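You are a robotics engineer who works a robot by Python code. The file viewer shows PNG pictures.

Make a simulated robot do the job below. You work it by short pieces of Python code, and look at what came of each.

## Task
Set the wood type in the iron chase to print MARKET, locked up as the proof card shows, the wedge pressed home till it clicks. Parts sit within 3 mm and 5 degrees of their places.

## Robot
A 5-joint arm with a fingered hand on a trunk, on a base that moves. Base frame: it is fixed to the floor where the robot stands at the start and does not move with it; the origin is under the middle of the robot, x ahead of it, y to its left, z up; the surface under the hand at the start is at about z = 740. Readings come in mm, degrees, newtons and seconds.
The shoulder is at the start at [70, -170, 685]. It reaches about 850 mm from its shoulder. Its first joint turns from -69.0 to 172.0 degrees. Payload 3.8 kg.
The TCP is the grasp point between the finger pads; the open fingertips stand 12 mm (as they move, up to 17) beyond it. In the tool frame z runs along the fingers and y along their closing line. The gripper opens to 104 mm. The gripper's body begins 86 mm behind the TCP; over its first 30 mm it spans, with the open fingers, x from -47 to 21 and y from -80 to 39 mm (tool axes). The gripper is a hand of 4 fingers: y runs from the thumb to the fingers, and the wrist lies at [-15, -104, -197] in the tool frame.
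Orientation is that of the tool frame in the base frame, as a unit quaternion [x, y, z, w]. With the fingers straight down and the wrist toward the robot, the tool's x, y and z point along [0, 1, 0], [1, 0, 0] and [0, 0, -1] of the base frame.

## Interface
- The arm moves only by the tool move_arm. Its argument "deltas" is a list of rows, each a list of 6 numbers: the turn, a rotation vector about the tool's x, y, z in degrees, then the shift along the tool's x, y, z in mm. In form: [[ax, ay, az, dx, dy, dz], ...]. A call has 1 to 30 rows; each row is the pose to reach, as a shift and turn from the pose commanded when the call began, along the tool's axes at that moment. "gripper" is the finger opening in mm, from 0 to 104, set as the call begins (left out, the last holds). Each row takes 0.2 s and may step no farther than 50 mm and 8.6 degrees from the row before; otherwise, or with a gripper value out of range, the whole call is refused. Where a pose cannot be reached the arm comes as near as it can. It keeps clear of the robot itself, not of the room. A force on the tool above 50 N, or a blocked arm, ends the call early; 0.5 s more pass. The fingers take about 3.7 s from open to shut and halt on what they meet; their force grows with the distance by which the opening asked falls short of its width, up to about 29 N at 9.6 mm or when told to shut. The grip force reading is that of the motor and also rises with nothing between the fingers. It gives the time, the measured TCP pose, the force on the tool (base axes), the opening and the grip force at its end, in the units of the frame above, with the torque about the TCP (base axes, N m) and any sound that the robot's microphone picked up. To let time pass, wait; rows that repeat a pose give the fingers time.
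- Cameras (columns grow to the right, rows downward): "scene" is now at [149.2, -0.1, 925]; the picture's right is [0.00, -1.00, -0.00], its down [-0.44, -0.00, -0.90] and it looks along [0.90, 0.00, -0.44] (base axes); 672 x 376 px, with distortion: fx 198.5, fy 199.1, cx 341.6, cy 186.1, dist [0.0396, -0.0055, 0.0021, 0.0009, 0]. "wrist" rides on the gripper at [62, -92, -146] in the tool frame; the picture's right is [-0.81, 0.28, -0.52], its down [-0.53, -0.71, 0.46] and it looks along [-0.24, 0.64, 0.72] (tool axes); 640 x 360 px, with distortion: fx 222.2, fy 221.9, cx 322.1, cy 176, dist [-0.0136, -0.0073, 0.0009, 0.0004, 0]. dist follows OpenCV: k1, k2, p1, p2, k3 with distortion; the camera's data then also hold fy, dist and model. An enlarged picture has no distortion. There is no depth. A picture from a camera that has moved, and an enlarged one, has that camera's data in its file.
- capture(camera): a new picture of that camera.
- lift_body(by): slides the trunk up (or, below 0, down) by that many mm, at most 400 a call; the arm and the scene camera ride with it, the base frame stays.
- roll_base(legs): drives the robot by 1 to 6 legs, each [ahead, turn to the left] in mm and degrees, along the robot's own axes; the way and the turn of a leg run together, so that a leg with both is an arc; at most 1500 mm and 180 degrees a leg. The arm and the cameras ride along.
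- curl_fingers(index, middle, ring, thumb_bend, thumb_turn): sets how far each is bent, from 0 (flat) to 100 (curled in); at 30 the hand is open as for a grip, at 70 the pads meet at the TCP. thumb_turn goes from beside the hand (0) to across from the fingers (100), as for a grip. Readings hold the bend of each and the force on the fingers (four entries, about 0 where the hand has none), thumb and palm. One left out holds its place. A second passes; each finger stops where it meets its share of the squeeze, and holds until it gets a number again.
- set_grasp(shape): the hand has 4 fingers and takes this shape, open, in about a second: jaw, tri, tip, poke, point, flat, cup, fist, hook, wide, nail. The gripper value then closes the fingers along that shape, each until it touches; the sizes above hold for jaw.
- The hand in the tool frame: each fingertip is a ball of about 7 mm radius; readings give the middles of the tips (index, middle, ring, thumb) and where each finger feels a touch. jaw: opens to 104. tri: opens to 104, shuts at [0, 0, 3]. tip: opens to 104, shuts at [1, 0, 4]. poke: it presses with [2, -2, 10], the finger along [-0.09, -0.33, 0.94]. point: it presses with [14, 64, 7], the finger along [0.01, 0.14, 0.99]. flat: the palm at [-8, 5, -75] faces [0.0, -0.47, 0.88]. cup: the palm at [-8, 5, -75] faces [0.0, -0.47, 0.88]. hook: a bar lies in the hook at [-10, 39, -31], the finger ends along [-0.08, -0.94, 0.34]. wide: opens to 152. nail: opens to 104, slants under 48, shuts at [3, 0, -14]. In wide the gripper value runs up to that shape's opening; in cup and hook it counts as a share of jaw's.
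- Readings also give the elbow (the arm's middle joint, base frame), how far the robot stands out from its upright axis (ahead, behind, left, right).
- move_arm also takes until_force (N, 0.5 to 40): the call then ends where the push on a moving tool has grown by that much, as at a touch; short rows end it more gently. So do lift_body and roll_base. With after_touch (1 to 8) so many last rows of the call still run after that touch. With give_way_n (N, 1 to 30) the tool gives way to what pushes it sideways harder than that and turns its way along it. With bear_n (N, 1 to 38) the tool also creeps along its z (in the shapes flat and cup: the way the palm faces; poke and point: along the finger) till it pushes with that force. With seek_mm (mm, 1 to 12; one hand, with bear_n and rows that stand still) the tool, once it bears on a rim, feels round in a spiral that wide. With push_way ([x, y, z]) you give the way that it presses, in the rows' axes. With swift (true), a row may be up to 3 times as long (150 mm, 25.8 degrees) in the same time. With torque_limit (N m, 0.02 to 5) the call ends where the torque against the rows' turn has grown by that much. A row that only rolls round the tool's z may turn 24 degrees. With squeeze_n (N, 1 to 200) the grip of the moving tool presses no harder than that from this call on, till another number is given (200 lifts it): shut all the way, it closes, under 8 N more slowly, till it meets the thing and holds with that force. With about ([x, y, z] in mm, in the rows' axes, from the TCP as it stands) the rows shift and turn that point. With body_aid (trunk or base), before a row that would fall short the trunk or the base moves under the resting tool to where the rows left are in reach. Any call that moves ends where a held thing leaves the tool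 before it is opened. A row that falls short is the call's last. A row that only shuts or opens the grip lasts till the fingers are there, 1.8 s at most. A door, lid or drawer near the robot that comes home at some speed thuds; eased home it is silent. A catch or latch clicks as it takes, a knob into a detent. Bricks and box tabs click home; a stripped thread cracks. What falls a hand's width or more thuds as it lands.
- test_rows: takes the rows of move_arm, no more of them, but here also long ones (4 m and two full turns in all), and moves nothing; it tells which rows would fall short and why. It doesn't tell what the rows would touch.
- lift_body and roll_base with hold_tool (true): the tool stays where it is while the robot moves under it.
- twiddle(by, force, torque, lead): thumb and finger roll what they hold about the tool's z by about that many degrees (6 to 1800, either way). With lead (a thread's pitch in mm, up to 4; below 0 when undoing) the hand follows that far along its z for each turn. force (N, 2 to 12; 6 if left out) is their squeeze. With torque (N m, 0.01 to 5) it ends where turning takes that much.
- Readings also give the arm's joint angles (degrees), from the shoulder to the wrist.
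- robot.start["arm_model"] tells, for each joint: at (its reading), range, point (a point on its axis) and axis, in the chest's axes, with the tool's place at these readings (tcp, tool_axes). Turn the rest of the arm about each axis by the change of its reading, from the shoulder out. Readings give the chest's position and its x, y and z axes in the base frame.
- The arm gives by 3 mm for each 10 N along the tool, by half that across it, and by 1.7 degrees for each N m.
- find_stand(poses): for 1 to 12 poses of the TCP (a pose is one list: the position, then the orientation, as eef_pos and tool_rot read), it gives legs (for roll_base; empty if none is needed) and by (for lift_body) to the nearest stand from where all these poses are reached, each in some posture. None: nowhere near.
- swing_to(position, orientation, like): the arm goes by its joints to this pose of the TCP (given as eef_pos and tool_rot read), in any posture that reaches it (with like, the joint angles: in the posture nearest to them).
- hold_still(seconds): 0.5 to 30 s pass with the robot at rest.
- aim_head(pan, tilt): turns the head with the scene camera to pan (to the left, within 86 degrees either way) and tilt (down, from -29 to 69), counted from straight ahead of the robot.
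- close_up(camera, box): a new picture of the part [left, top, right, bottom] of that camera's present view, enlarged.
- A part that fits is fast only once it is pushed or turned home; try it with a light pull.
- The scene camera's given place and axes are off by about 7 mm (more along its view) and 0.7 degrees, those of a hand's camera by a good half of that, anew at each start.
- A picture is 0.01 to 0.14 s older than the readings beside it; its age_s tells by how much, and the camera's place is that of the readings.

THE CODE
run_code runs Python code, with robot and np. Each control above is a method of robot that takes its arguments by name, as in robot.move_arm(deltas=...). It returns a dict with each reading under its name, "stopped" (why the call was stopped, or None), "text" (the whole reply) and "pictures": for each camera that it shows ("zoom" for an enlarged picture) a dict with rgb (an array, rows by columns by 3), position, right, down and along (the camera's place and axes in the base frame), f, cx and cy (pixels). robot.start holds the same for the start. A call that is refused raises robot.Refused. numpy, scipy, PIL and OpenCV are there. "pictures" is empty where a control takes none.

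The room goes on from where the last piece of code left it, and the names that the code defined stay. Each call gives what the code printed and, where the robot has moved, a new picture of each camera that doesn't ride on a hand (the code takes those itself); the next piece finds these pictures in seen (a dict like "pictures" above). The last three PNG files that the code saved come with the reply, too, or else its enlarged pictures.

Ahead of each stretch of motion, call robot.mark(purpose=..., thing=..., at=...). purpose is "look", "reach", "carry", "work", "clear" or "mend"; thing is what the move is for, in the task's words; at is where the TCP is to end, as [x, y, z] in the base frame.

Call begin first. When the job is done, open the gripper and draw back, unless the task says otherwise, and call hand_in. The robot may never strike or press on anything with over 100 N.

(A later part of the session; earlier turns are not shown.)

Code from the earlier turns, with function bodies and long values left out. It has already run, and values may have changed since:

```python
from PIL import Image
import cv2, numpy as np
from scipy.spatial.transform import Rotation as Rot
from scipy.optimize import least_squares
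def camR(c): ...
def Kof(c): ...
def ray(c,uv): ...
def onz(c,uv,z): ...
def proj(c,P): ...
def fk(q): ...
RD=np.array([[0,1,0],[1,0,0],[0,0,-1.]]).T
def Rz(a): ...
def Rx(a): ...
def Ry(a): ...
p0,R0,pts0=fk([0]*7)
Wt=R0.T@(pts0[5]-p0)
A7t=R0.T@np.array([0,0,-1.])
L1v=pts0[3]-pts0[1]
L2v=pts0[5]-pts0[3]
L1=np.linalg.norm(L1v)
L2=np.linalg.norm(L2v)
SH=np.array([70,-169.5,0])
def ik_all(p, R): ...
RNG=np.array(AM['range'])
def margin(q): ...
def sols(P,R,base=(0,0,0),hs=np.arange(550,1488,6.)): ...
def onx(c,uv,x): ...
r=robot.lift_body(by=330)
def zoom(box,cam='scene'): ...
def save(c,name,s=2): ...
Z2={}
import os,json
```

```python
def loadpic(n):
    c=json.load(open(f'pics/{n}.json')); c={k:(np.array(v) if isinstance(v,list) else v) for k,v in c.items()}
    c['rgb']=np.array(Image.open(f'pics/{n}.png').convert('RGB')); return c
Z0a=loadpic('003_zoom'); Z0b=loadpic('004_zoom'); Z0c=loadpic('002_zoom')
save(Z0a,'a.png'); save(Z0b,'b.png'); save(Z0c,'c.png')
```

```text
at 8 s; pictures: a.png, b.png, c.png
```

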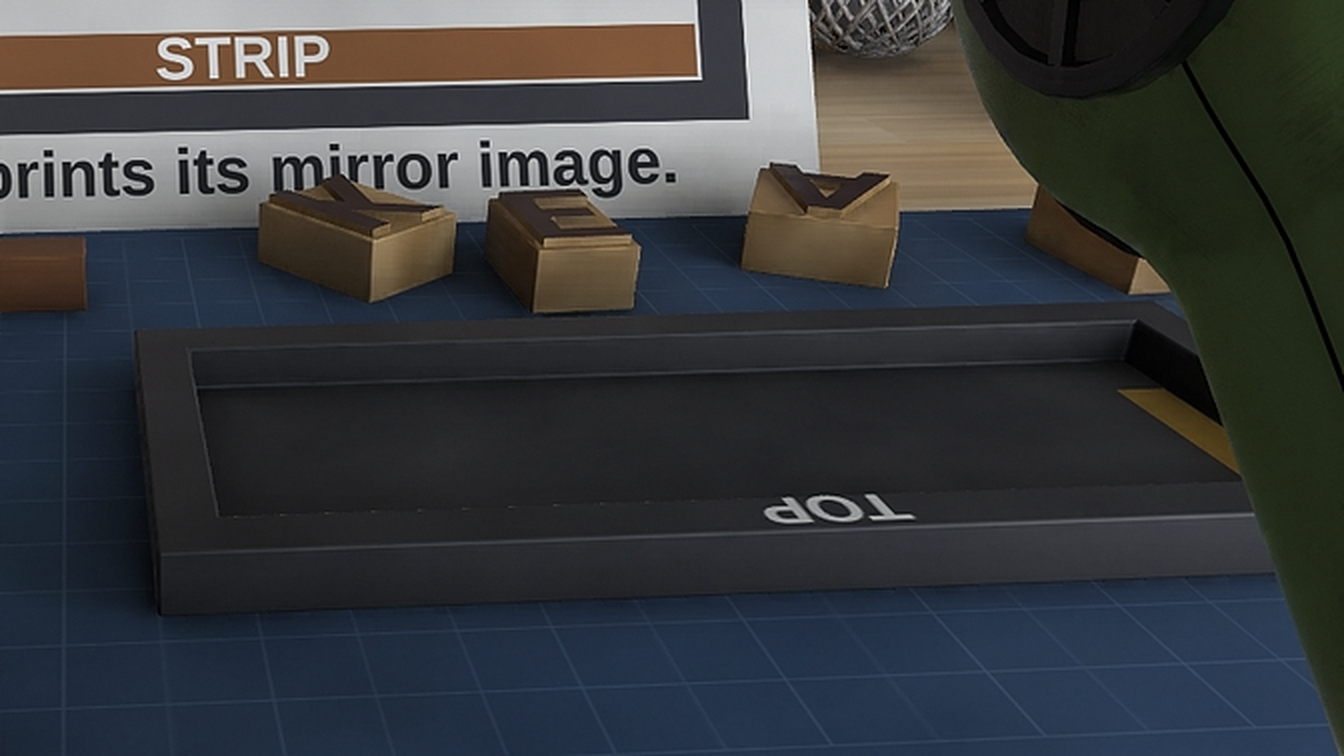

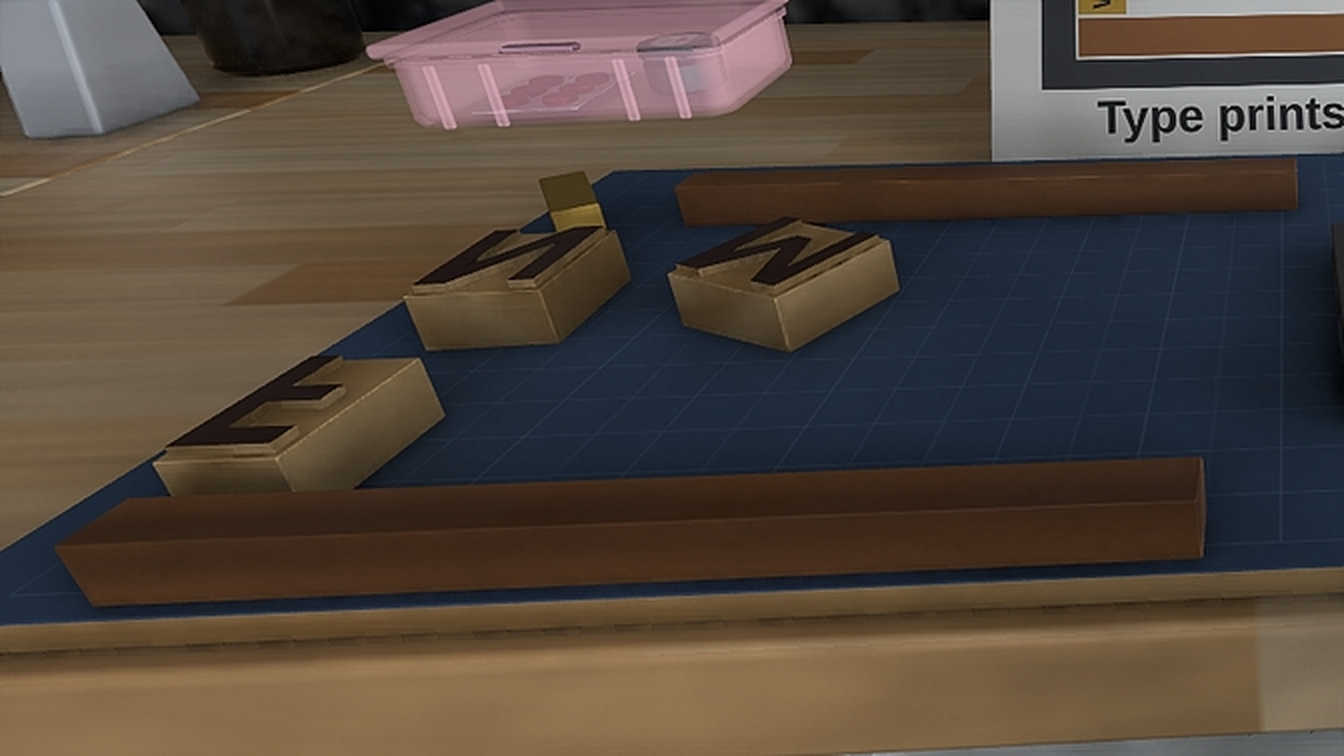

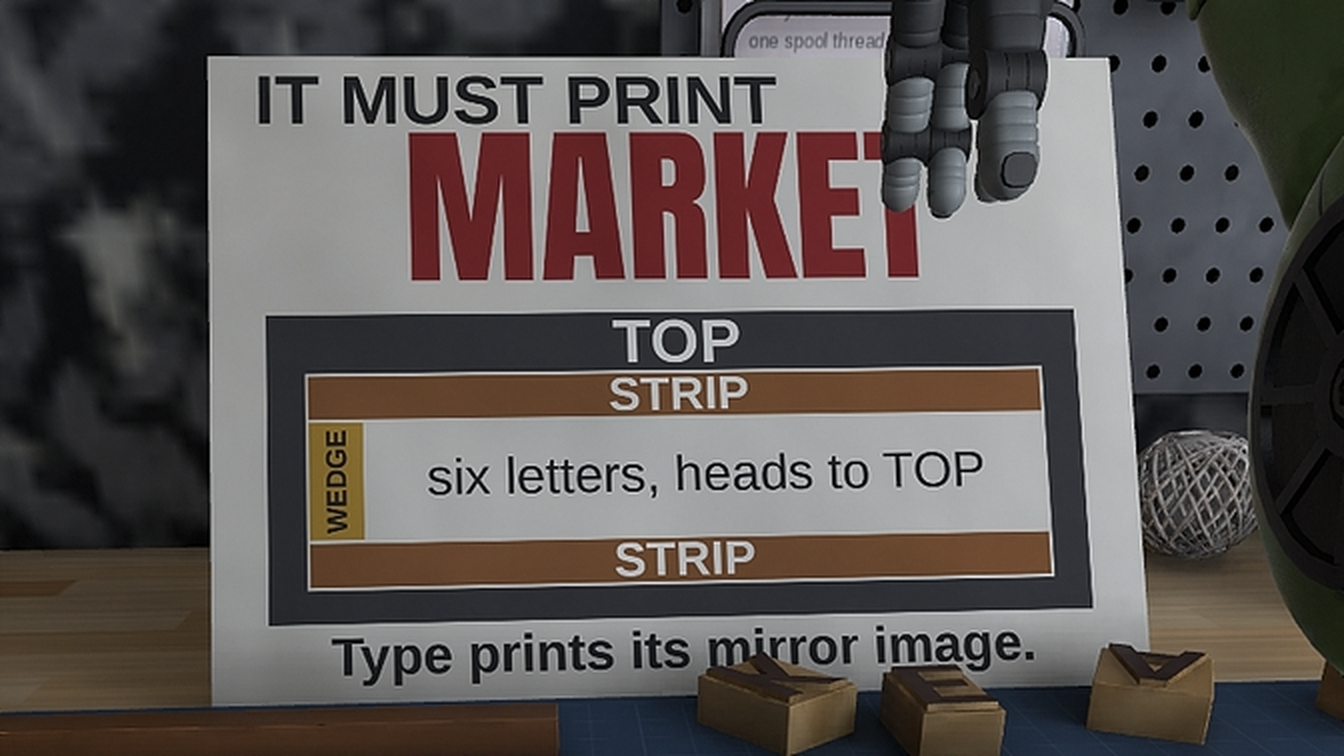

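```python
OBS=[]
def ob(c,name,lst,s=2):
    for (su,sv,lv,u,v) in lst: OBS.append((c,name,su,sv,lv,(u+.5)/s-.5,(v+.5)/s-.5))
ob(Z2['R'],'CO',[(1,-1,1,612,183),(-1,-1,1,773,561),(-1,-1,0,745,597)])
ob(Z2['R'],'CI',[(1,-1,1,578,225),(-1,-1,1,698,515),(1,-1,0,557,260)])
ob(Z2['ch'],'CO',[(1,1,1,59,214),(1,-1,1,1118,158),(-1,-1,1,1267,508),(-1,1,1,86,575),(-1,1,0,88,609),(-1,-1,0,1243,542)])
ob(Z2['ch'],'CI',[(1,1,1,113,249),(1,-1,1,1086,197),(-1,-1,1,1198,466),(-1,1,1,138,525),(1,-1,0,1066,229),(1,1,0,116,280)])
ob(Z0a,'CO',[(1,1,1,135,331),(-1,1,1,159,554),(-1,1,0,161,615),(1,-1,1,1153,301)])
ob(Z0a,'CI',[(1,1,1,190,349),(-1,1,1,218,517),(1,-1,1,1135,320),(1,-1,0,1125,361)])
ob(Z2['R'],'T',[(-1,-1,1,776,221),(1,-1,1,876,374),(1,1,1,1015,352),(-1,-1,0,743,273),(1,-1,0,840,428),(1,1,0,974,405)])
ob(Z2['R'],'R',[(-1,1,1,932,419),(-1,-1,1,866,523),(1,-1,1,1086,640),(1,1,1,1150,529),(-1,-1,0,828,571),(1,-1,0,1040,686)])
ob(Z2['far'],'K',[(1,1,1,84,254),(1,-1,1,190,188),(-1,-1,1,322,283),(-1,1,1,213,351),(1,1,0,82,310),(-1,1,0,208,409),(-1,-1,0,315,340)])
ob(Z0a,'K',[(1,1,1,259,204),(-1,-1,1,456,215),(-1,1,1,373,240),(1,1,0,258,262),(-1,1,0,370,303),(-1,-1,0,452,274)])
ob(Z2['far'],'E',[(1,1,1,366,243),(-1,-1,1,527,362),(-1,1,1,405,371),(-1,1,0,396,431),(-1,-1,0,515,421),(1,1,0,359,300)])
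ob(Z0a,'E',[(1,1,1,488,199),(-1,-1,1,640,246),(-1,1,1,538,250),(-1,1,0,532,313),(-1,-1,0,633,309),(1,1,0,485,257)])
ob(Z2['far'],'A',[(1,1,1,723,160),(1,-1,1,885,199),(-1,-1,1,843,319),(-1,1,1,678,277),(-1,1,0,663,333),(-1,-1,0,823,377)])
ob(Z0a,'A',[(1,1,1,761,169),(1,-1,1,899,184),(-1,-1,1,898,230),(-1,1,1,749,213),(-1,1,0,741,270),(-1,-1,0,887,288)])
ob(Z2['far'],'P',[(1,1,1,1058,206),(-1,1,1,1131,334),(-1,-1,1,1254,320),(1,1,0,1030,263),(-1,1,0,1103,391),(-1,-1,0,1222,378)])
ob(Z2['L'],'M',[(1,-1,1,936,357),(-1,-1,1,821,510),(-1,1,1,643,447),(1,-1,0,957,411),(-1,-1,0,847,562),(-1,1,0,673,501)])
ob(Z0b,'M',[(1,-1,1,890,240),(-1,-1,1,776,298),(-1,1,1,667,274),(1,-1,0,899,288),(-1,-1,0,789,352),(-1,1,0,683,325)])
ob(Z2['L'],'N',[(1,-1,1,509,327),(-1,-1,1,477,486),(-1,1,1,295,502),(-1,1,0,335,557),(-1,-1,0,512,541),(1,-1,0,541,381)])
ob(Z0b,'N',[(1,-1,1,615,230),(-1,-1,1,541,290),(-1,1,1,403,297),(-1,1,0,426,350),(-1,-1,0,559,343),(1,-1,0,631,278)])
ob(Z2['L2'],'F',[(1,-1,1,346,267),(-1,-1,1,302,439),(-1,1,1,177,444),(1,-1,0,380,309),(-1,1,0,219,484)])
ob(Z0b,'F',[(1,-1,1,420,358),(-1,-1,1,277,456),(-1,1,1,154,463),(1,-1,0,445,414)])
ob(Z2['L2'],'SA',[(1,1,1,186,491),(-1,1,1,166,556),(-1,1,0,207,590),(1,-1,1,1262,429),(-1,-1,1,1265,493),(-1,-1,0,1268,526)])
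ob(Z0b,'SA',[(1,1,1,126,498),(-1,1,1,55,547),(-1,1,0,94,606),(1,-1,1,1203,456),(-1,-1,1,1199,500),(-1,-1,0,1203,558)])
ob(Z2['sB'],'SB',[(1,1,1,152,292),(-1,1,1,140,340),(-1,1,0,166,390),(1,-1,1,1147,244),(-1,-1,1,1151,291),(-1,-1,0,1152,340)])
ob(Z0b,'SB',[(1,1,1,691,173),(-1,1,1,674,186),(-1,1,0,686,226),(1,-1,1,1296,159),(-1,-1,0,1298,209)])
ob(Z2['L'],'W',[(1,1,1,307,172),(1,-1,1,365,143),(-1,-1,1,443,250),(-1,1,1,384,281)])
ob(Z0b,'W',[(1,1,1,539,179),(1,-1,1,584,171),(-1,-1,1,598,203),(-1,1,1,551,212)])
names=['CO','CI','M','A','R','K','E','T','P','N','F','SA','SB','W']
init=dict(CO=(490,-140,4,125,290,14),CI=(490,-140,4,95,260,14),M=(490,215,-20,50,50,20),A=(610,-200,-22,50,45,20),R=(430,-340,-135,50,40,20),K=(595,-65,48,50,40,20),E=(590,-122,5,50,33,20),T=(500,-330,187,50,40,20),P=(610,-300,8,50,35,20),N=(490,300,5,50,48,20),F=(390,290,4,50,30,20),SA=(360,170,4,20,260,18),SB=(570,150,4,20,260,18),W=(545,320,37,48,16,26))
def corner(b,su,sv,z):
    return np.r_[np.array(b[:2])+Rz(b[2])[:2,:2]@[su*b[3]/2,sv*b[4]/2],z]
def fix(c,e):
    R=camR(c); R2=R@Rot.from_rotvec(np.radians(e[:3])).as_matrix(); d=dict(c)
    d['position']=np.array(c['position'])+R@np.array(e[3:6]); d['right'],d['down'],d['along']=R2.T
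    return d
TIPS=[(Z0c,np.array([588.9,-101,946.4])+RD@[5.5,58.5,3.2],(449.8,94.5)),(Z0c,np.array([588.9,-101,946.4])+RD@[-11,58.9,4.0],(471.8,97.5))]
def res(x):
    e=x[:6]; zm=x[6]; zf=x[7]; B={n:x[8+6*i:14+6*i] for i,n in enumerate(names)}; out=[]; cs={}
    for c,n,su,sv,lv,u,v in OBS:
        if id(c) not in cs: cs[id(c)]=fix(c,e)
        z=zm+(B['CO' if n=='CI' else n][5] if lv else (zf if n=='CI' else 0))
        out+=list((proj(cs[id(c)],corner(B[n],su,sv,z))[0]-[u,v])/0.6)
    for c,P,uv in TIPS: out+=list((proj(fix(c,e),P)[0]-uv)/2.5)
    out+=list(e[:3]/.5)+list(e[3:]/[4,4,6])+[B['CI'][5]-B['CO'][5]]
    return np.array(out)
x0=np.r_[np.zeros(6),743,2,np.concatenate([init[n] for n in names])]
f=least_squares(res,x0,loss='soft_l1'); x=f.x; sd=np.sqrt(np.diag(np.linalg.inv(f.jac.T@f.jac)))
print(x[:8],sd[:8],np.sqrt(np.mean(f.fun**2)))
B={n:x[8+6*i:14+6*i].copy() for i,n in enumerate(names)}; ES=x[:6].copy(); ZM=x[6]
for n in names: print(n,B[n])
print(sum(B[n][4] for n in 'MARKET'))
print(onz(fix(Z2['R'],ES),np.array([(523,318),(577,316),(638,478),(585,481)])/2-.25,ZM+x[7]))
```

```text
[  0.83  -0.42   0.16  -2.29   0.02  -1.37 748.15   2.24] [0.08 0.04 0.04 1.37 2.22 2.21 2.12 0.45] 0.729890916200505
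CO [ 479.46 -133.64    3.73  115.54  287.19   15.02]
CI [ 479.72 -133.9     3.7    89.    260.67   15.02]
M [488.97 205.77 -22.19  49.96  49.36  20.26]
A [ 626.88 -211.74  -22.93   50.67   43.76   19.5 ]
R [ 437.56 -333.02 -129.55   49.47   38.43   18.86]
K [615.67 -56.11  40.99  49.76  39.34  20.03]
E [ 602.22 -119.17    6.38   49.26   31.81   20.31]
T [ 508.48 -329.55  191.01   49.77   35.18   19.28]
P [ 616.36 -307.73    8.31   49.72   33.27   19.93]
N [485.72 297.31   6.48  49.66  41.57  20.25]
F [393.66 291.39   3.74  49.86  29.46  19.89]
SA [355.79 170.62   3.67  17.27 257.72  17.78]
SB [579.47 159.29   3.6   17.01 257.97  17.83]
W [550.91 322.74  39.19  48.01  15.57  21.15]
237.88422072001
[[ 513.26 -247.79  750.39]
 [ 513.84 -261.27  750.39]
 [ 463.76 -263.56  750.39]
 [ 462.92 -250.86  750.39]]
at 8 s; pictures: none, as the robot has not moved
```

```python
Zb=zoom([240,200,440,320]); save(Zb,'a.png')
Zb2=zoom([0,190,520,376]); save(Zb2,'b.png')
Zc=zoom([260,0,540,140]); save(Zc,'c.png')
```

```text
at 8 s; pictures: a.png, b.png, c.png
```

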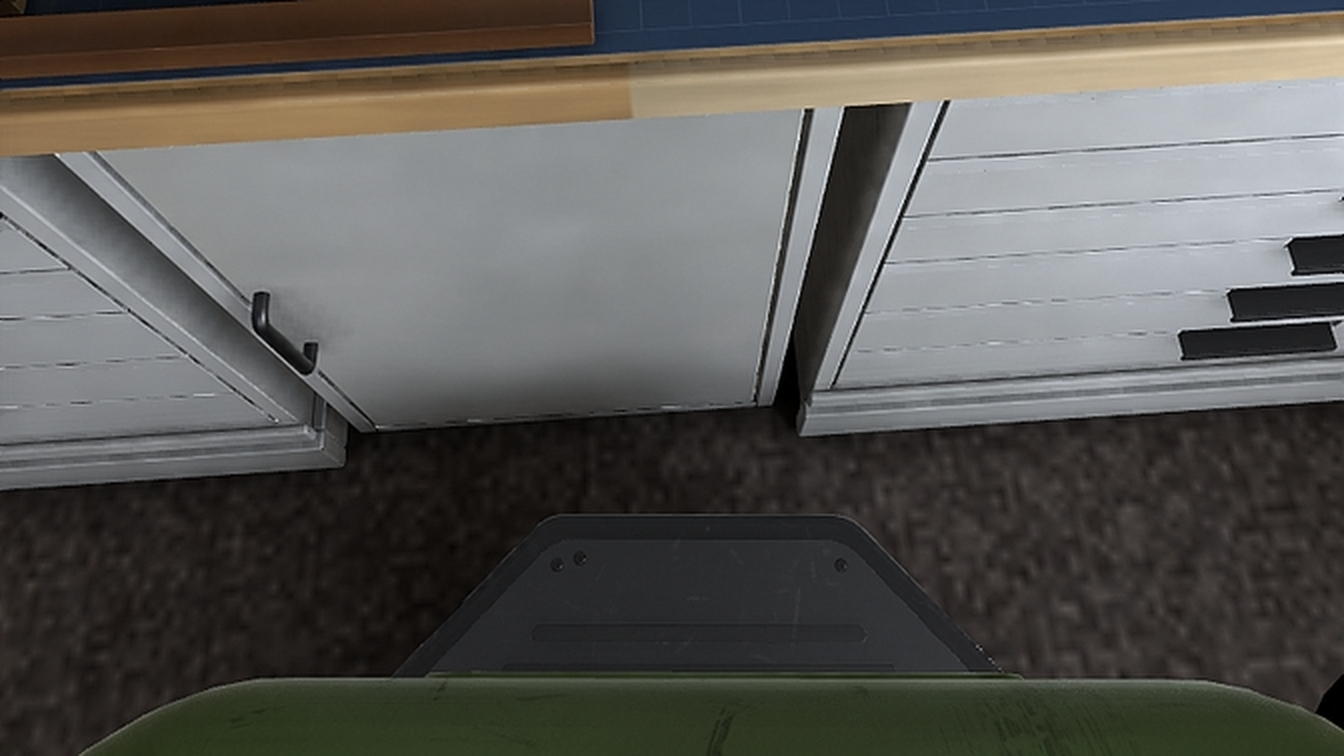

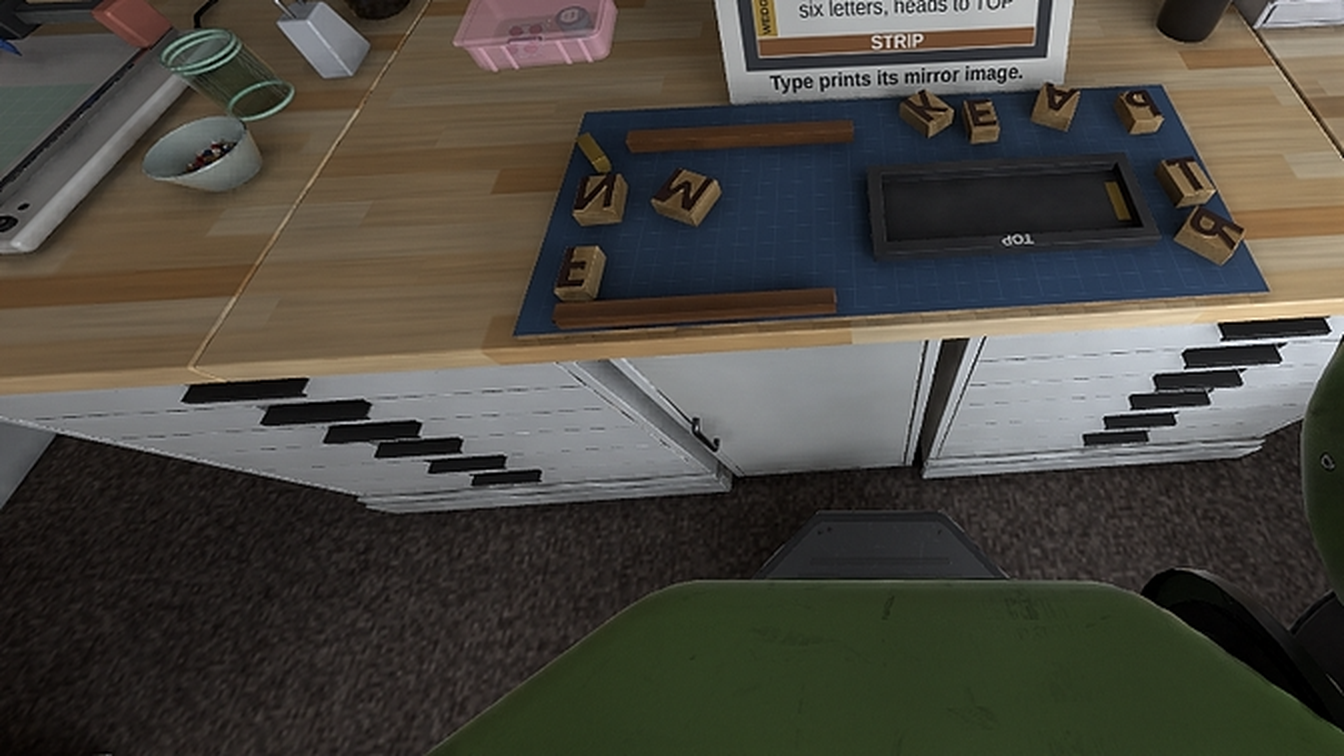

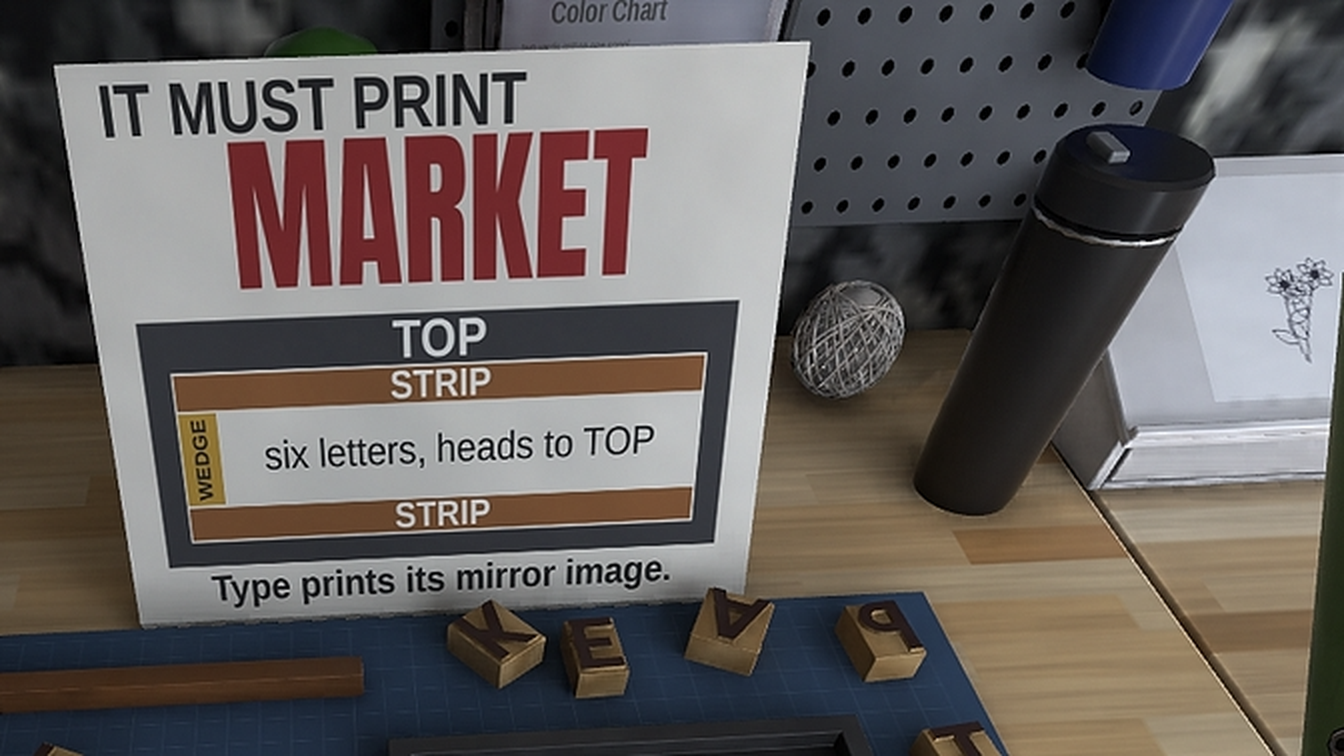

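```python
def P2(c,uv,z,s=2): return onz(fix(c,ES),(np.array(uv,float)+.5)/s-.5,z)
def tri(lst,s=2):
    A=np.zeros((3,3));b=np.zeros(3)
    for c,uv in lst:
        c=fix(c,ES); v=ray(c,(np.array(uv,float)+.5)/s-.5)[0]; M=np.eye(3)-np.outer(v,v); A+=M; b+=M@c['position']
    return np.linalg.solve(A,b)
print('cab',P2(Zb,[(0,490),(342,466),(800,436),(1340,398),(365,433),(773,406)],0))
for z in (150,200,250,300): print(z,P2(Zb,[(550,515),(848,515),(392,677),(1000,672)],z).round().tolist())
print('edge',P2(Zb,[(0,125),(1340,40)],742))
print('card',tri([(Zc,(55,66)),(Z0c,(208,57))]),tri([(Zc,(809,42)),(Z0c,(1109,58))]),tri([(Zc,(169,567)),(Z0c,(270,626))]),tri([(Zc,(713,541)),(Z0c,(1092,607))]),P2(Zc,[(141,625),(745,596)],750))
print('bottle',P2(Zc,[(965,488)],742))
for z in (100,150,180): print(z,P2(Zb,[(1183,360),(1335,346),(1180,333)],z).round().tolist())
```

```text
cab [[ 302.19  608.11    0.  ]
 [ 321.94  311.91    0.  ]
 [ 347.07  -91.73    0.  ]
 [ 379.56 -578.02    0.  ]
 [ 349.3   295.39    0.  ]
 [ 372.42  -68.69    0.  ]]
150 [[263.0, 111.0, 150.0], [263.0, -114.0, 150.0], [158.0, 217.0, 150.0], [162.0, -214.0, 150.0]]
200 [[256.0, 106.0, 200.0], [257.0, -108.0, 200.0], [156.0, 207.0, 200.0], [160.0, -204.0, 200.0]]
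250 [[250.0, 101.0, 250.0], [250.0, -103.0, 250.0], [154.0, 197.0, 250.0], [158.0, -194.0, 250.0]]
300 [[243.0, 96.0, 300.0], [243.0, -97.0, 300.0], [153.0, 187.0, 300.0], [156.0, -184.0, 300.0]]
edge [[ 323.66  273.96  742.  ]
 [ 359.95 -259.26  742.  ]]
card [ 800.92  194.89 1005.46] [ 826.69 -224.52 1005.41] [673.04 162.62 774.77] [ 696.2  -208.36  775.59] [[ 644.08  183.42  750.  ]
 [ 670.61 -232.55  750.  ]]
bottle [[ 803.35 -429.33  742.  ]]
100 [[389.0, -407.0, 100.0], [400.0, -537.0, 100.0], [411.0, -409.0, 100.0]]
150 [[377.0, -389.0, 150.0], [388.0, -513.0, 150.0], [398.0, -391.0, 150.0]]
180 [[369.0, -378.0, 180.0], [380.0, -498.0, 180.0], [390.0, -380.0, 180.0]]
at 8 s; pictures: none, as the robot has not moved
```

```python
a1_=np.arctan2(L1v[0],-L1v[2]); a2_=np.arctan2(L2v[0],-L2v[2])
def ikv(P,R,bx,by,th,h,br=0):
    # vectorised over base pose / trunk height; returns q1,q2,q4,q6,q7,mis (deg), ok
    bx,by,th,h=np.broadcast_arrays(*[np.asarray(a,float) for a in (bx,by,th,h)])
    c,s=np.cos(np.radians(th)),np.sin(np.radians(th))
    def tb(v): return np.stack([c*v[0]+s*v[1],-s*v[0]+c*v[1],v[2]+0*c])
    W=np.array(P,float)+R@Wt
    w=tb([W[0]-bx,W[1]-by,W[2]-h]); w[0]-=SH[0]; w[1]-=SH[1]
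    cc=((w**2).sum(0)-L1*L1-L2*L2)/(2*L1*L2); ok=abs(cc)<1
    q4=np.arccos(np.clip(cc,-1,1))+a1_-a2_
    vx=L1*np.sin(a1_)+L2*np.sin(a2_+q4); vz=L1*np.cos(a1_)+L2*np.cos(a2_+q4)
    ss=-w[1]/vz; ok=ok&(abs(ss)<1); q2=np.arcsin(np.clip(ss,-1,1))
    if br: q2=np.pi-q2
    q1=np.arctan2(w[0],-w[2])-np.arctan2(vx,vz*np.cos(q2)); q1=(q1+np.pi)%(2*np.pi)-np.pi
    def ry(v,a): return np.stack([np.cos(a)*v[0]+np.sin(a)*v[2],v[1],-np.sin(a)*v[0]+np.cos(a)*v[2]])
    def rx(v,a): return np.stack([v[0],np.cos(a)*v[1]-np.sin(a)*v[2],np.sin(a)*v[1]+np.cos(a)*v[2]])
    f=lambda v: ry(rx(ry(tb(v),q1),q2),q4)
    a=f(R@A7t); mis=np.arcsin(a[1]); q6=np.arctan2(a[0],-a[2])
    m=ry(f(R@R0.T[:,0]),q6); q7=-np.arctan2(m[1],m[0])
    q=np.degrees(np.stack([q1,q2,q4,q6,q7])); r5=RNG[[0,1,3,5,6]]
    mg=np.min([np.minimum(q[i]-r5[i,0],r5[i,1]-q[i]) for i in range(5)],axis=0)
    return q,np.degrees(mis),np.where(ok,mg,-999)
print(ikv([589.8,-100.4,948],RD,0,0,0,685.6))
CY=3.7; CC=np.array([479.6,-133.8])
def ch(u,v,z): return np.r_[CC+Rz(CY)[:2,:2]@[u,v],z]
slot=dict(M=105.6,A=59,R=18,K=-21,E=-56.5,T=-90,W=-122)
def scan(P,R,bx=0,by=0,ths=np.arange(-40,131,10)):
    hs=np.arange(860,1488,3.); out=[]
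    for th in ths:
      for br in (0,1):
        q,m,mg=ikv(P,R,bx,by,th,hs,br)
        for i in np.where((m[1:]*m[:-1]<=0)&(mg[1:]>0)&(mg[:-1]>0))[0]: out.append((int(th),int(hs[i]),q[:,i].round().astype(int).tolist()))
    return out
for n in ['M','A','R','K','E','T','W','SA','SB']:
    for d in (0,180):
        print('pick',n,d,scan([*B[n][:2],762],Rz(B[n][2]+d)@RD))
for n in 'MRT':
    for d in (0,180,-90,90):
        print('place',n,d,scan(ch(0,slot[n],768),Rz(CY+d)@RD))
```

```text
(array([ 126.99,   -5.08,   23.86, -113.86,    5.08]), np.float64(0.00814398593189054), array(1.14))
pick M 0 [(80, 1274, [-18, 36, 106, -99, 110]), (90, 1373, [-23, 34, 87, -81, 121]), (100, 1454, [-22, 31, 63, -63, 128])]
pick M 180 [(60, 1055, [-51, 133, 95, 51, 49]), (70, 1157, [-63, 119, 90, 44, 40])]
pick A 0 [(10, 1082, [27, 19, 101, -96, 29]), (20, 1289, [9, 26, 78, -61, 45]), (30, 1373, [4, 30, 62, -44, 57]), (40, 1421, [0, 34, 47, -31, 68]), (50, 1448, [-4, 36, 32, -19, 78]), (80, 1364, [-57, 47, 56, -20, 138])]
pick A 180 []
pick R 0 [(20, 1415, [11, 24, 47, -88, 138])]
pick R 180 [(0, 1091, [-47, 118, 106, 16, 79]), (10, 1178, [-54, 101, 100, 14, 68]), (20, 1238, [-62, 89, 92, 16, 63]), (30, 1286, [-59, 72, 82, 21, 55]), (40, 1328, [-58, 59, 70, 28, 51]), (50, 1364, [-54, 48, 53, 38, 47]), (60, 1385, [-47, 39, 30, 51, 46])]
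pick K 0 [(30, 1073, [-48, 128, 108, -9, 120]), (40, 1151, [-52, 107, 104, -13, 106]), (60, 1289, [-50, 69, 84, -6, 84]), (70, 1364, [-43, 52, 63, 5, 74]), (80, 1421, [-32, 41, 32, 23, 69]), (100, 1358, [165, 143, 40, -70, -106]), (110, 1211, [161, 141, 69, -96, -95])]
pick K 180 []
pick E 0 [(0, 1142, [25, -4, 95, -82, -6]), (60, 1463, [-15, 35, 38, -5, 69]), (110, 1217, [165, 144, 78, -82, -71])]
pick E 180 []
pick T 0 []
pick T 180 [(0, 1061, [-47, 133, 111, -12, 124]), (10, 1142, [-53, 112, 108, -17, 111]), (30, 1280, [-51, 71, 90, -11, 86]), (40, 1364, [-43, 52, 68, 0, 74]), (50, 1433, [-31, 40, 35, 19, 67]), (70, 1385, [168, 144, 38, -66, -108]), (80, 1265, [166, 142, 66, -89, -99])]
pick W 0 [(50, 1151, [23, 7, 94, -81, 10]), (60, 1397, [19, 13, 48, -32, 20]), (100, 1265, [-65, 82, 94, -36, 136])]
pick W 180 []
pick SA 0 []
pick SA 180 [(20, 1325, [27, -20, 48, -108, -149]), (60, 1088, [-55, 145, 118, 35, 33])]
pick SB 0 [(50, 1091, [15, 26, 116, -105, 46]), (60, 1250, [-5, 34, 101, -77, 65]), (70, 1325, [-16, 38, 89, -63, 81]), (80, 1370, [-24, 41, 80, -53, 95]), (90, 1397, [-32, 43, 72, -45, 108]), (100, 1406, [-41, 43, 68, -39, 122]), (110, 1397, [-51, 43, 66, -35, 136])]
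pick SB 180 []
place M 0 [(30, 1157, [-9, 21, 134, -93, 36]), (40, 1220, [-25, 34, 128, -77, 58]), (50, 1223, [-41, 53, 130, -73, 88])]
place M 180 []
place M -90 [(60, 1451, [-6, 22, 63, -87, 142])]
place M 90 [(30, 1091, [-46, 123, 119, 12, 72]), (40, 1181, [-57, 106, 112, 8, 61]), (60, 1283, [-65, 77, 97, 13, 47]), (70, 1325, [-63, 62, 87, 20, 41]), (80, 1361, [-62, 50, 74, 27, 38]), (90, 1400, [-56, 38, 56, 38, 35]), (100, 1427, [-47, 29, 30, 53, 34])]
place R 0 [(10, 1340, [-6, 5, 95, -52, 9]), (20, 1367, [-12, 14, 93, -46, 24]), (30, 1337, [-22, 27, 103, -49, 43]), (40, 1196, [-59, 87, 131, -61, 117]), (40, 1268, [-40, 50, 118, -56, 77])]
place R 180 []
place R -90 [(50, 1409, [-12, 26, 76, -92, 135])]
place R 90 [(20, 1070, [-45, 127, 112, 25, 68]), (30, 1169, [-56, 110, 106, 19, 57]), (40, 1229, [-61, 94, 100, 20, 49]), (70, 1334, [-66, 57, 73, 34, 36]), (80, 1361, [-62, 45, 59, 43, 33]), (90, 1382, [-57, 35, 40, 54, 32])]
place T 0 [(-30, 1280, [13, -21, 80, -62, -35]), (-20, 1127, [17, -15, 109, -92, -24]), (10, 1121, [-57, 134, 127, -42, 140]), (20, 1166, [-57, 109, 125, -45, 122]), (30, 1232, [-53, 78, 117, -42, 99])]
place T 180 []
place T -90 [(30, 1262, [-9, 33, 103, -112, 116]), (40, 1406, [-12, 30, 74, -84, 127])]
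place T 90 [(10, 1031, [-44, 131, 100, 43, 64]), (20, 1151, [-58, 116, 95, 35, 52]), (30, 1211, [-63, 101, 89, 35, 46]), (80, 1322, [-64, 42, 39, 64, 30])]
at 8 s; pictures: none, as the robot has not moved
```

```python
def Rtool(yaw,side=0,pitch=0): return Rz(yaw)@RD@Ry(side)@Rx(pitch)
def pcost(q,mg,h):
    return (np.maximum(0,12-mg)*.5+np.maximum(0,q[1]-50)*.08+np.maximum(0,35-q[2])*.15+np.maximum(0,q[2]-122)*.15+np.maximum(0,h-1380)*.02+np.maximum(0,-q[1]-8)*.2+np.maximum(0,-q[0]-35)*.05)
def feas(P,R,bx,by,ths=np.arange(-40,121,2.5)):
    hs=np.arange(1000,1432,8.); T,H=np.meshgrid(ths,hs,indexing='ij')
    q,m,mg=ikv(P,R,bx,by,T,H,0)
    ok=(abs(m)<1.2)&(mg>3)
    return T[ok],H[ok],pcost(q[:,ok],mg[ok],H[ok])+abs(m[ok])*.5,q[:,ok]
tasks=[('SB',ch(35.5,0,768)),('SA',ch(-35.5,0,768))]+[(n,ch(0,slot[n],772)) for n in 'MARKETW']
def plan(bx,by,verbose=False,tilts=(-12,-8,-4,0,4,8,12)):
    st=[(0,0,1014,[])]
    def step(st,T,H,C,Q,tag):
        if len(T)==0 or len(st)==0: return []
        c0=np.array([s[0] for s in st]);t0=np.array([s[1] for s in st]);h0=np.array([s[2] for s in st])
        dT=abs(T[:,None]-t0); D=c0+dT*.03+(dT>0)*2+abs(H[:,None]-h0)*.006
        j=D.argmin(1); return [(D[i,j[i]]+C[i],T[i],H[i],st[j[i]][3]+[(tag,T[i],H[i],Q[:,i].round().tolist(),round(C[i],1))]) for i in range(len(T))]
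    miss=[]
    for n,Pp in tasks:
        new=[]
        for s in tilts:
            T,H,C,Q=feas([*B[n][:2],764],Rtool(B[n][2],s),bx,by)
            a=step(st,T,H,C+(s/8)**2*.7,Q,('pick',n,s))
            new+=step(a,*feas(Pp,Rtool(CY,s),bx,by),('place',n,s))
        if not new: miss.append(n); continue
        st=new
    b=min(st,key=lambda s:s[0])
    if verbose:
        for l in b[3]: print(l[0],float(l[1]),float(l[2]),l[3],float(l[4]))
    return round(float(b[0]),1),miss
print(plan(0,0,True))
for by in (-100,0,60,120,180,240):
    print(by,[plan(bx-by*.065,by) for bx in (10,-40,-90,-140)])
```

```text
('pick', 'SB', 8) 42.5 1072.0 [20.0, 17.0, 116.0, -103.0, 41.0] 0.7
('place', 'SB', 8) 42.5 1288.0 [-45.0, 58.0, 107.0, -37.0, 92.0] 1.1
('pick', 'SA', -8) 102.5 1248.0 [-54.0, 41.0, 132.0, -100.0, 126.0] 3.8
('place', 'SA', -8) 32.5 1216.0 [-34.0, 45.0, 131.0, -74.0, 59.0] 1.6
('pick', 'M', 8) 77.5 1232.0 [-21.0, 40.0, 117.0, -100.0, 116.0] 0.9
('place', 'M', 8) 17.5 1320.0 [-9.0, 3.0, 102.0, -55.0, 18.0] 0.0
('pick', 'A', 4) 17.5 1336.0 [12.0, 21.0, 67.0, -48.0, 43.0] 0.2
('place', 'A', 4) 17.5 1376.0 [-9.0, 8.0, 90.0, -45.0, 19.0] 0.1
('pick', 'R', 0) 17.5 1376.0 [8.0, 25.0, 61.0, -99.0, 137.0] 0.0
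('place', 'R', 0) 17.5 1376.0 [-10.0, 12.0, 91.0, -45.0, 20.0] 0.0
('pick', 'K', -4) 70.0 1384.0 [-39.0, 49.0, 61.0, 2.0, 68.0] 0.6
('place', 'K', -4) 22.5 1352.0 [-16.0, 22.0, 98.0, -49.0, 30.0] 0.1
('pick', 'E', -8) 22.5 1328.0 [6.0, 18.0, 79.0, -52.0, 17.0] 0.7
('place', 'E', -8) 10.0 1320.0 [-8.0, 14.0, 100.0, -56.0, 10.0] 0.0
('pick', 'T', 4) 10.0 1296.0 [43.0, 20.0, 25.0, -104.0, 162.0] 2.5
('place', 'T', 4) 40.0 1400.0 [-37.0, 41.0, 80.0, -17.0, 71.0] 1.0
('pick', 'W', 4) 40.0 1368.0 [32.0, -3.0, 35.0, -30.0, 3.0] 0.5
('place', 'W', 4) 40.0 1416.0 [-35.0, 41.0, 72.0, -10.0, 70.0] 0.8
(49.9, [])
-100 [(62.0, []), (49.1, []), (48.6, []), (39.0, ['T'])]
0 [(52.9, []), (47.1, []), (46.1, []), (42.9, ['T'])]
60 [(37.7, ['SA']), (50.1, []), (56.0, []), (46.6, ['T'])]
120 [(42.6, ['SA']), (47.1, ['SA']), (62.1, []), (49.2, ['T'])]
180 [(54.7, []), (63.8, []), (51.5, ['T']), (53.2, ['T'])]
240 [(64.0, []), (51.5, ['T']), (54.4, ['T']), (69.5, ['T'])]
at 8 s; pictures: none, as the robot has not moved
```

```python
LAST=r if 'eef_pos' in r else None
def Rq(q): return Rot.from_quat(q).as_matrix()
def q7(q5): return np.array([q5[0],q5[1],0,q5[2],0,q5[3],q5[4]],float)
def chest(rd): return np.array(rd['chest position']),np.array(rd['chest axes']).T
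def fkw(q,rd):
    c,Rc=chest(rd); p,R,pts=fk(q); return c+Rc@p,Rc@R,pts@Rc.T+c
def rows_from(P0,R0_,poses):
    return [[*np.degrees(Rot.from_matrix(R0_.T@R).as_rotvec()).tolist(),*(R0_.T@(np.array(P)-P0)).tolist()] for P,R in poses]
qc=np.array(LAST['joint angles']); Pc,Rc_=np.array(LAST['eef_pos']),Rq(LAST['tool_rot'])
print(fkw(qc,LAST)[0],Pc)
qa=q7([20,17,116,-103,41])
for qb in ([-45,58,107,-37,92],[-54,41,132,-100,126],[-9,3,102,-55,18],[8,25,61,-99,137],[43,20,25,-104,162],[-39,49,61,2,68]):
    qb=q7(qb)
    ps=[fkw(qc+(qa-qc)*t,LAST)[:2] for t in np.linspace(0,1,13)[1:]]+[fkw(qa+(qb-qa)*t,LAST)[:2] for t in np.linspace(0,1,13)[1:]]
    t=robot.test_rows(deltas=rows_from(Pc,Rc_,ps)); print(qb,t['text'])
print(t.keys())
P,R,_=fkw(qa,LAST)
for dy in (2,5,10,20):
    ps=[fkw(qc+(qa-qc)*t,LAST)[:2] for t in np.linspace(0,1,13)[1:]]+[(P,Rz(dy)@R)]
    print(dy,robot.test_rows(deltas=rows_from(Pc,Rc_,ps))['text'])
```

```text
[ 591.31  -99.4  1275.12] [ 590.9 -100.3 1275.5]
[-45.  58.   0. 107.   0. -37.  92.] every row is in reach
fingertips at the last pose, as now bent (base frame): [[339.0, -475.0, 494.0], [330.0, -489.0, 491.0], [319.0, -503.0, 493.0], [244.0, -408.0, 494.0]]
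[ -54.   41.    0.  132.    0. -100.  126.] every row is in reach
fingertips at the last pose, as now bent (base frame): [[85.0, -437.0, 524.0], [69.0, -435.0, 525.0], [52.0, -433.0, 531.0], [99.0, -321.0, 528.0]]
[ -9.   3.   0. 102.   0. -55.  18.] every row is in reach
fingertips at the last pose, as now bent (base frame): [[502.0, -178.0, 467.0], [499.0, -194.0, 463.0], [495.0, -211.0, 465.0], [387.0, -156.0, 466.0]]
[  8.  25.   0.  61.   0. -99. 137.] every row is in reach
fingertips at the last pose, as now bent (base frame): [[269.0, -490.0, 402.0], [259.0, -476.0, 401.0], [249.0, -462.0, 405.0], [364.0, -422.0, 402.0]]
[  43.   20.    0.   25.    0. -104.  162.] every row is in reach
fingertips at the last pose, as now bent (base frame): [[390.0, -416.0, 481.0], [389.0, -399.0, 479.0], [388.0, -382.0, 482.0], [507.0, -408.0, 483.0]]
[-39.  49.   0.  61.   0.   2.  68.] every row is in reach
fingertips at the last pose, as now bent (base frame): [[215.0, -623.0, 394.0], [207.0, -638.0, 394.0], [199.0, -653.0, 399.0], [110.0, -571.0, 394.0]]
dict_keys(['stopped', 'text', 'every row is in reach', 'fingertips at the last pose, as now bent (base frame)', 'pictures'])
2 every row is in reach
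fingertips at the last pose, as now bent (base frame): [[585.0, -301.0, 703.0], [576.0, -315.0, 699.0], [565.0, -329.0, 701.0], [488.0, -235.0, 704.0]]
5 would fall short: row 13 (row 13: the arm can't take that pose from this posture; short by 1.0 mm and 5.0 degrees; the last pose is in reach with the trunk moved by 100.0 mm; with body_aid the robot looks for a place from which the rows are in reach)
fingertips at the last pose, as now bent (base frame): [[587.0, -299.0, 703.0], [578.0, -313.0, 699.0], [568.0, -328.0, 701.0], [487.0, -238.0, 704.0]]
10 would fall short: row 13 (row 13: the arm can't take that pose from this posture; short by 1.0 mm and 10.0 degrees; the last pose is in reach with the trunk moved by 250.0 mm; with body_aid the robot looks for a place from which the rows are in reach)
fingertips at the last pose, as now bent (base frame): [[589.0, -294.0, 703.0], [582.0, -309.0, 699.0], [573.0, -324.0, 701.0], [484.0, -242.0, 704.0]]
20 would fall short: row 13 (row 13: the arm can't take that pose from this posture; short by 1.0 mm and 19.0 degrees; no clear posture reaches the last pose from here; it does with the base 300.0 mm ahead and 0.0 to the left and the trunk moved by 300.0; with body_aid the robot looks for a place from which the rows are in reach)
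fingertips at the last pose, as now bent (base frame): [[592.0, -285.0, 703.0], [587.0, -301.0, 699.0], [582.0, -317.0, 701.0], [480.0, -252.0, 704.0]]
at 8 s; pictures: scene
```

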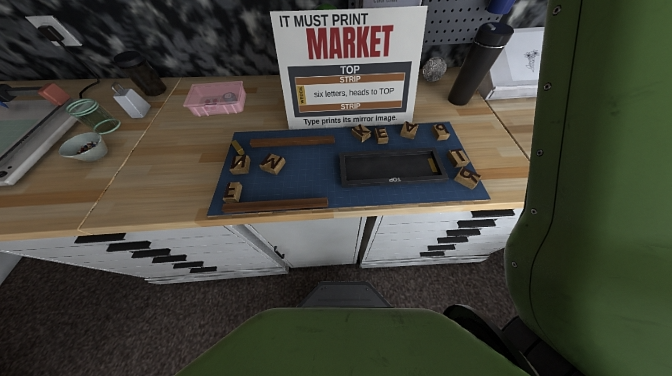

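```python
def plan(bx,by,verbose=False,tilts=(-8,-4,0,4,8),tasks=tasks,st0=(0,1014)):
    st=[(0,st0[0],st0[1],[])]
    def step(st,T,H,C,Q,tag):
        if len(T)==0 or len(st)==0: return []
        c0=np.array([s[0] for s in st]);t0=np.array([s[1] for s in st]);h0=np.array([s[2] for s in st])
        if tag[0]=='place': C=C+np.maximum(0,T-22)*.25
        dT=abs(T[:,None]-t0); D=c0+dT*.03+(dT>1.3)*2+abs(H[:,None]-h0)*.006
        j=D.argmin(1); return [(D[i,j[i]]+C[i],T[i],H[i],st[j[i]][3]+[(tag,T[i],H[i],Q[:,i].round().tolist(),round(C[i],1))]) for i in range(len(T))]
    miss=[]
    for n,Pp in tasks:
        new=[]
        for s in tilts:
            T,H,C,Q=feas([*B[n][:2],764],Rtool(B[n][2],s),bx,by)
            a=step(st,T,H,C+(s/8)**2*1.2,Q,('pick',n,s))
            new+=step(a,*feas(Pp,Rtool(CY,s),bx,by),('place',n,s))
        if not new: miss.append(n); continue
        st=new
    b=min(st,key=lambda s:s[0])
    if verbose:
        for l in b[3]: print(l[0],float(l[1]),float(l[2]),l[3],float(l[4]))
    return round(float(b[0]),1),miss
for c in [(0,0),(-45,-15),(-80,-30)]:
    print(c,plan(*c,True))
```

```text
('pick', 'SB', -4) 55.0 1144.0 [7.0, 31.0, 113.0, -99.0, 52.0] 0.4
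('place', 'SB', -4) 10.0 1224.0 [1.0, 8.0, 111.0, -76.0, 8.0] 0.0
('pick', 'SA', -8) 102.5 1248.0 [-54.0, 41.0, 132.0, -100.0, 126.0] 4.3
('place', 'SA', -8) 22.5 1200.0 [-20.0, 28.0, 131.0, -81.0, 33.0] 1.7
('pick', 'M', 8) 77.5 1232.0 [-21.0, 40.0, 117.0, -100.0, 116.0] 1.4
('place', 'M', 8) 17.5 1320.0 [-9.0, 3.0, 102.0, -55.0, 18.0] 0.0
('pick', 'A', 4) 17.5 1336.0 [12.0, 21.0, 67.0, -48.0, 43.0] 0.3
('place', 'A', 4) 17.5 1376.0 [-9.0, 8.0, 90.0, -45.0, 19.0] 0.1
('pick', 'R', 0) 17.5 1376.0 [8.0, 25.0, 61.0, -99.0, 137.0] 0.0
('place', 'R', 0) 17.5 1376.0 [-10.0, 12.0, 91.0, -45.0, 20.0] 0.0
('pick', 'K', -4) 70.0 1384.0 [-39.0, 49.0, 61.0, 2.0, 68.0] 0.7
('place', 'K', -4) 22.5 1352.0 [-16.0, 22.0, 98.0, -49.0, 30.0] 0.2
('pick', 'E', -8) 22.5 1328.0 [6.0, 18.0, 79.0, -52.0, 17.0] 1.2
('place', 'E', -8) 10.0 1320.0 [-8.0, 14.0, 100.0, -56.0, 10.0] 0.0
('pick', 'T', 4) 10.0 1296.0 [43.0, 20.0, 25.0, -104.0, 162.0] 2.7
('place', 'T', 4) 32.5 1280.0 [-48.0, 64.0, 107.0, -33.0, 89.0] 4.5
('pick', 'W', 8) 32.5 1280.0 [29.0, -10.0, 57.0, -50.0, -2.0] 1.8
('place', 'W', 8) 32.5 1312.0 [-46.0, 60.0, 96.0, -19.0, 87.0] 4.2
(0, 0) (62.7, [])
('pick', 'SB', -4) 52.5 1096.0 [20.0, 29.0, 106.0, -102.0, 43.0] 0.4
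('place', 'SB', -4) 15.0 1272.0 [4.0, 12.0, 96.0, -65.0, 13.0] 0.1
('pick', 'SA', -4) 97.5 1272.0 [-50.0, 45.0, 124.0, -90.0, 124.0] 1.4
('place', 'SA', -4) 20.0 1272.0 [-12.0, 18.0, 111.0, -66.0, 24.0] 0.0
('pick', 'M', 8) 77.5 1272.0 [-16.0, 39.0, 102.0, -90.0, 112.0] 1.3
('place', 'M', 8) 20.0 1328.0 [-2.0, 5.0, 94.0, -54.0, 21.0] 0.2
('pick', 'A', 4) 20.0 1328.0 [20.0, 22.0, 57.0, -46.0, 42.0] 0.3
('place', 'A', 4) 20.0 1360.0 [-3.0, 10.0, 88.0, -48.0, 22.0] 0.4
('pick', 'R', 0) 20.0 1360.0 [15.0, 26.0, 54.0, -99.0, 136.0] 0.0
('place', 'R', 0) 20.0 1376.0 [-4.0, 13.0, 84.0, -45.0, 21.0] 0.2
('pick', 'K', -4) 77.5 1376.0 [-39.0, 50.0, 48.0, 11.0, 74.0] 0.5
('place', 'K', -4) 22.5 1376.0 [-7.0, 19.0, 85.0, -45.0, 25.0] 0.2
('pick', 'E', -8) 22.5 1312.0 [15.0, 17.0, 71.0, -52.0, 14.0] 1.2
('place', 'E', -8) 12.5 1312.0 [-1.0, 15.0, 95.0, -58.0, 11.0] 0.0
('pick', 'T', 0) 12.5 1232.0 [53.0, 23.0, 17.0, -108.0, 158.0] 5.5
('place', 'T', 0) -15.0 1128.0 [22.0, -11.0, 103.0, -90.0, -18.0] 0.8
('pick', 'W', -4) 52.5 1128.0 [30.0, 11.0, 87.0, -82.0, 9.0] 0.4
('place', 'W', -4) -15.0 1096.0 [26.0, -8.0, 105.0, -95.0, -19.0] 0.2
(-45, -15) (60.5, [])
('pick', 'SB', -4) 52.5 1064.0 [28.0, 29.0, 98.0, -102.0, 39.0] 0.3
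('place', 'SB', -4) 15.0 1224.0 [12.0, 11.0, 97.0, -73.0, 11.0] 0.0
('pick', 'SA', -4) 85.0 1248.0 [-34.0, 43.0, 123.0, -95.0, 103.0] 0.5
('place', 'SA', -4) 20.0 1264.0 [-5.0, 17.0, 107.0, -68.0, 21.0] 0.0
('pick', 'M', 4) 75.0 1264.0 [-5.0, 37.0, 94.0, -91.0, 101.0] 0.3
('place', 'M', 4) 22.5 1168.0 [8.0, 8.0, 114.0, -87.0, 21.0] 0.7
('pick', 'A', 0) 22.5 1240.0 [24.0, 26.0, 68.0, -64.0, 41.0] 0.1
('place', 'A', 0) 22.5 1232.0 [3.0, 13.0, 107.0, -75.0, 22.0] 0.1
('pick', 'R', 0) 22.5 1344.0 [20.0, 27.0, 49.0, -100.0, 136.0] 0.2
('place', 'R', 0) 22.5 1376.0 [1.0, 14.0, 78.0, -45.0, 23.0] 0.4
('pick', 'K', -4) 82.5 1352.0 [-41.0, 52.0, 40.0, 16.0, 81.0] 0.9
('place', 'K', -4) 20.0 1368.0 [2.0, 15.0, 79.0, -47.0, 19.0] 0.0
('pick', 'E', -8) 20.0 1232.0 [24.0, 15.0, 76.0, -64.0, 9.0] 1.3
('place', 'E', -8) 20.0 1344.0 [-0.0, 19.0, 84.0, -51.0, 20.0] 0.1
('pick', 'T', 8) 20.0 1216.0 [53.0, 28.0, 18.0, -108.0, 164.0] 6.9
('place', 'T', 8) 45.0 1320.0 [-45.0, 60.0, 88.0, -19.0, 97.0] 7.3
('pick', 'W', 0) 45.0 1208.0 [39.0, 3.0, 57.0, -59.0, 5.0] 0.0
('place', 'W', 0) -17.5 1136.0 [28.0, -12.0, 90.0, -84.0, -19.0] 1.5
(-80, -30) (64.5, [])
at 8 s; pictures: none, as the robot has not moved
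```

```python
def curve(P,R,bx,by,ths,hs=np.arange(950,1470,1.)):
    out=[]
    for th in ths:
        q,m,mg=ikv(P,R,bx,by,th,hs,0)
        for i in np.where((m[1:]*m[:-1]<=0)&(mg[1:]>0)&(mg[:-1]>0))[0]: out.append((float(th),int(hs[i]),q[:,i].round().astype(int).tolist()))
    return out
def show(l):
    for a in l: print('   ',a)
for s in (0,):
    print('SB pick',s); show(curve([*B['SB'][:2],766],Rtool(3.6,s),-42,-20,np.arange(42,62,2.5)))
    print('place far'); show(curve(ch(35,0,776),Rtool(3.7,s),-42,-20,np.arange(0,30,2.5)))
    print('SA pick',s); show(curve([*B['SA'][:2],766],Rtool(3.6,s),-42,-20,np.arange(70,115,5)))
    print('place near'); show(curve(ch(-35,0,776),Rtool(3.7,s),-42,-20,np.arange(0,35,2.5)))
```

```text
SB pick 0
    (49.5, 1067, [24, 26, 108, -105, 41])
    (52.0, 1149, [15, 27, 102, -92, 47])
    (54.5, 1199, [10, 29, 97, -83, 52])
    (57.0, 1237, [6, 30, 93, -77, 56])
    (59.5, 1268, [3, 31, 88, -71, 60])
place far
    (7.5, 1404, [12, 3, 63, -38, 4])
    (10.0, 1468, [18, 4, 38, -19, 6])
SA pick 0
    (80.0, 1160, [-30, 43, 142, -111, 99])
    (85.0, 1196, [-39, 47, 138, -103, 110])
    (90.0, 1223, [-46, 49, 134, -97, 120])
    (95.0, 1244, [-52, 50, 130, -92, 128])
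    (100.0, 1260, [-57, 51, 127, -87, 136])
    (105.0, 1271, [-62, 51, 124, -84, 143])
place near
    (7.5, 1320, [-4, 3, 98, -58, 5])
    (10.0, 1369, [-4, 5, 89, -48, 8])
    (12.5, 1387, [-5, 7, 86, -44, 12])
    (15.0, 1393, [-6, 9, 85, -43, 15])
    (17.5, 1394, [-8, 11, 86, -42, 19])
    (20.0, 1392, [-10, 14, 87, -43, 23])
    (22.5, 1387, [-12, 16, 90, -43, 27])
    (25.0, 1381, [-14, 19, 92, -44, 32])
    (27.5, 1373, [-17, 22, 95, -45, 36])
    (30.0, 1363, [-20, 25, 97, -46, 42])
    (32.5, 1352, [-23, 29, 101, -47, 47])
at 8 s; pictures: none, as the robot has not moved
```

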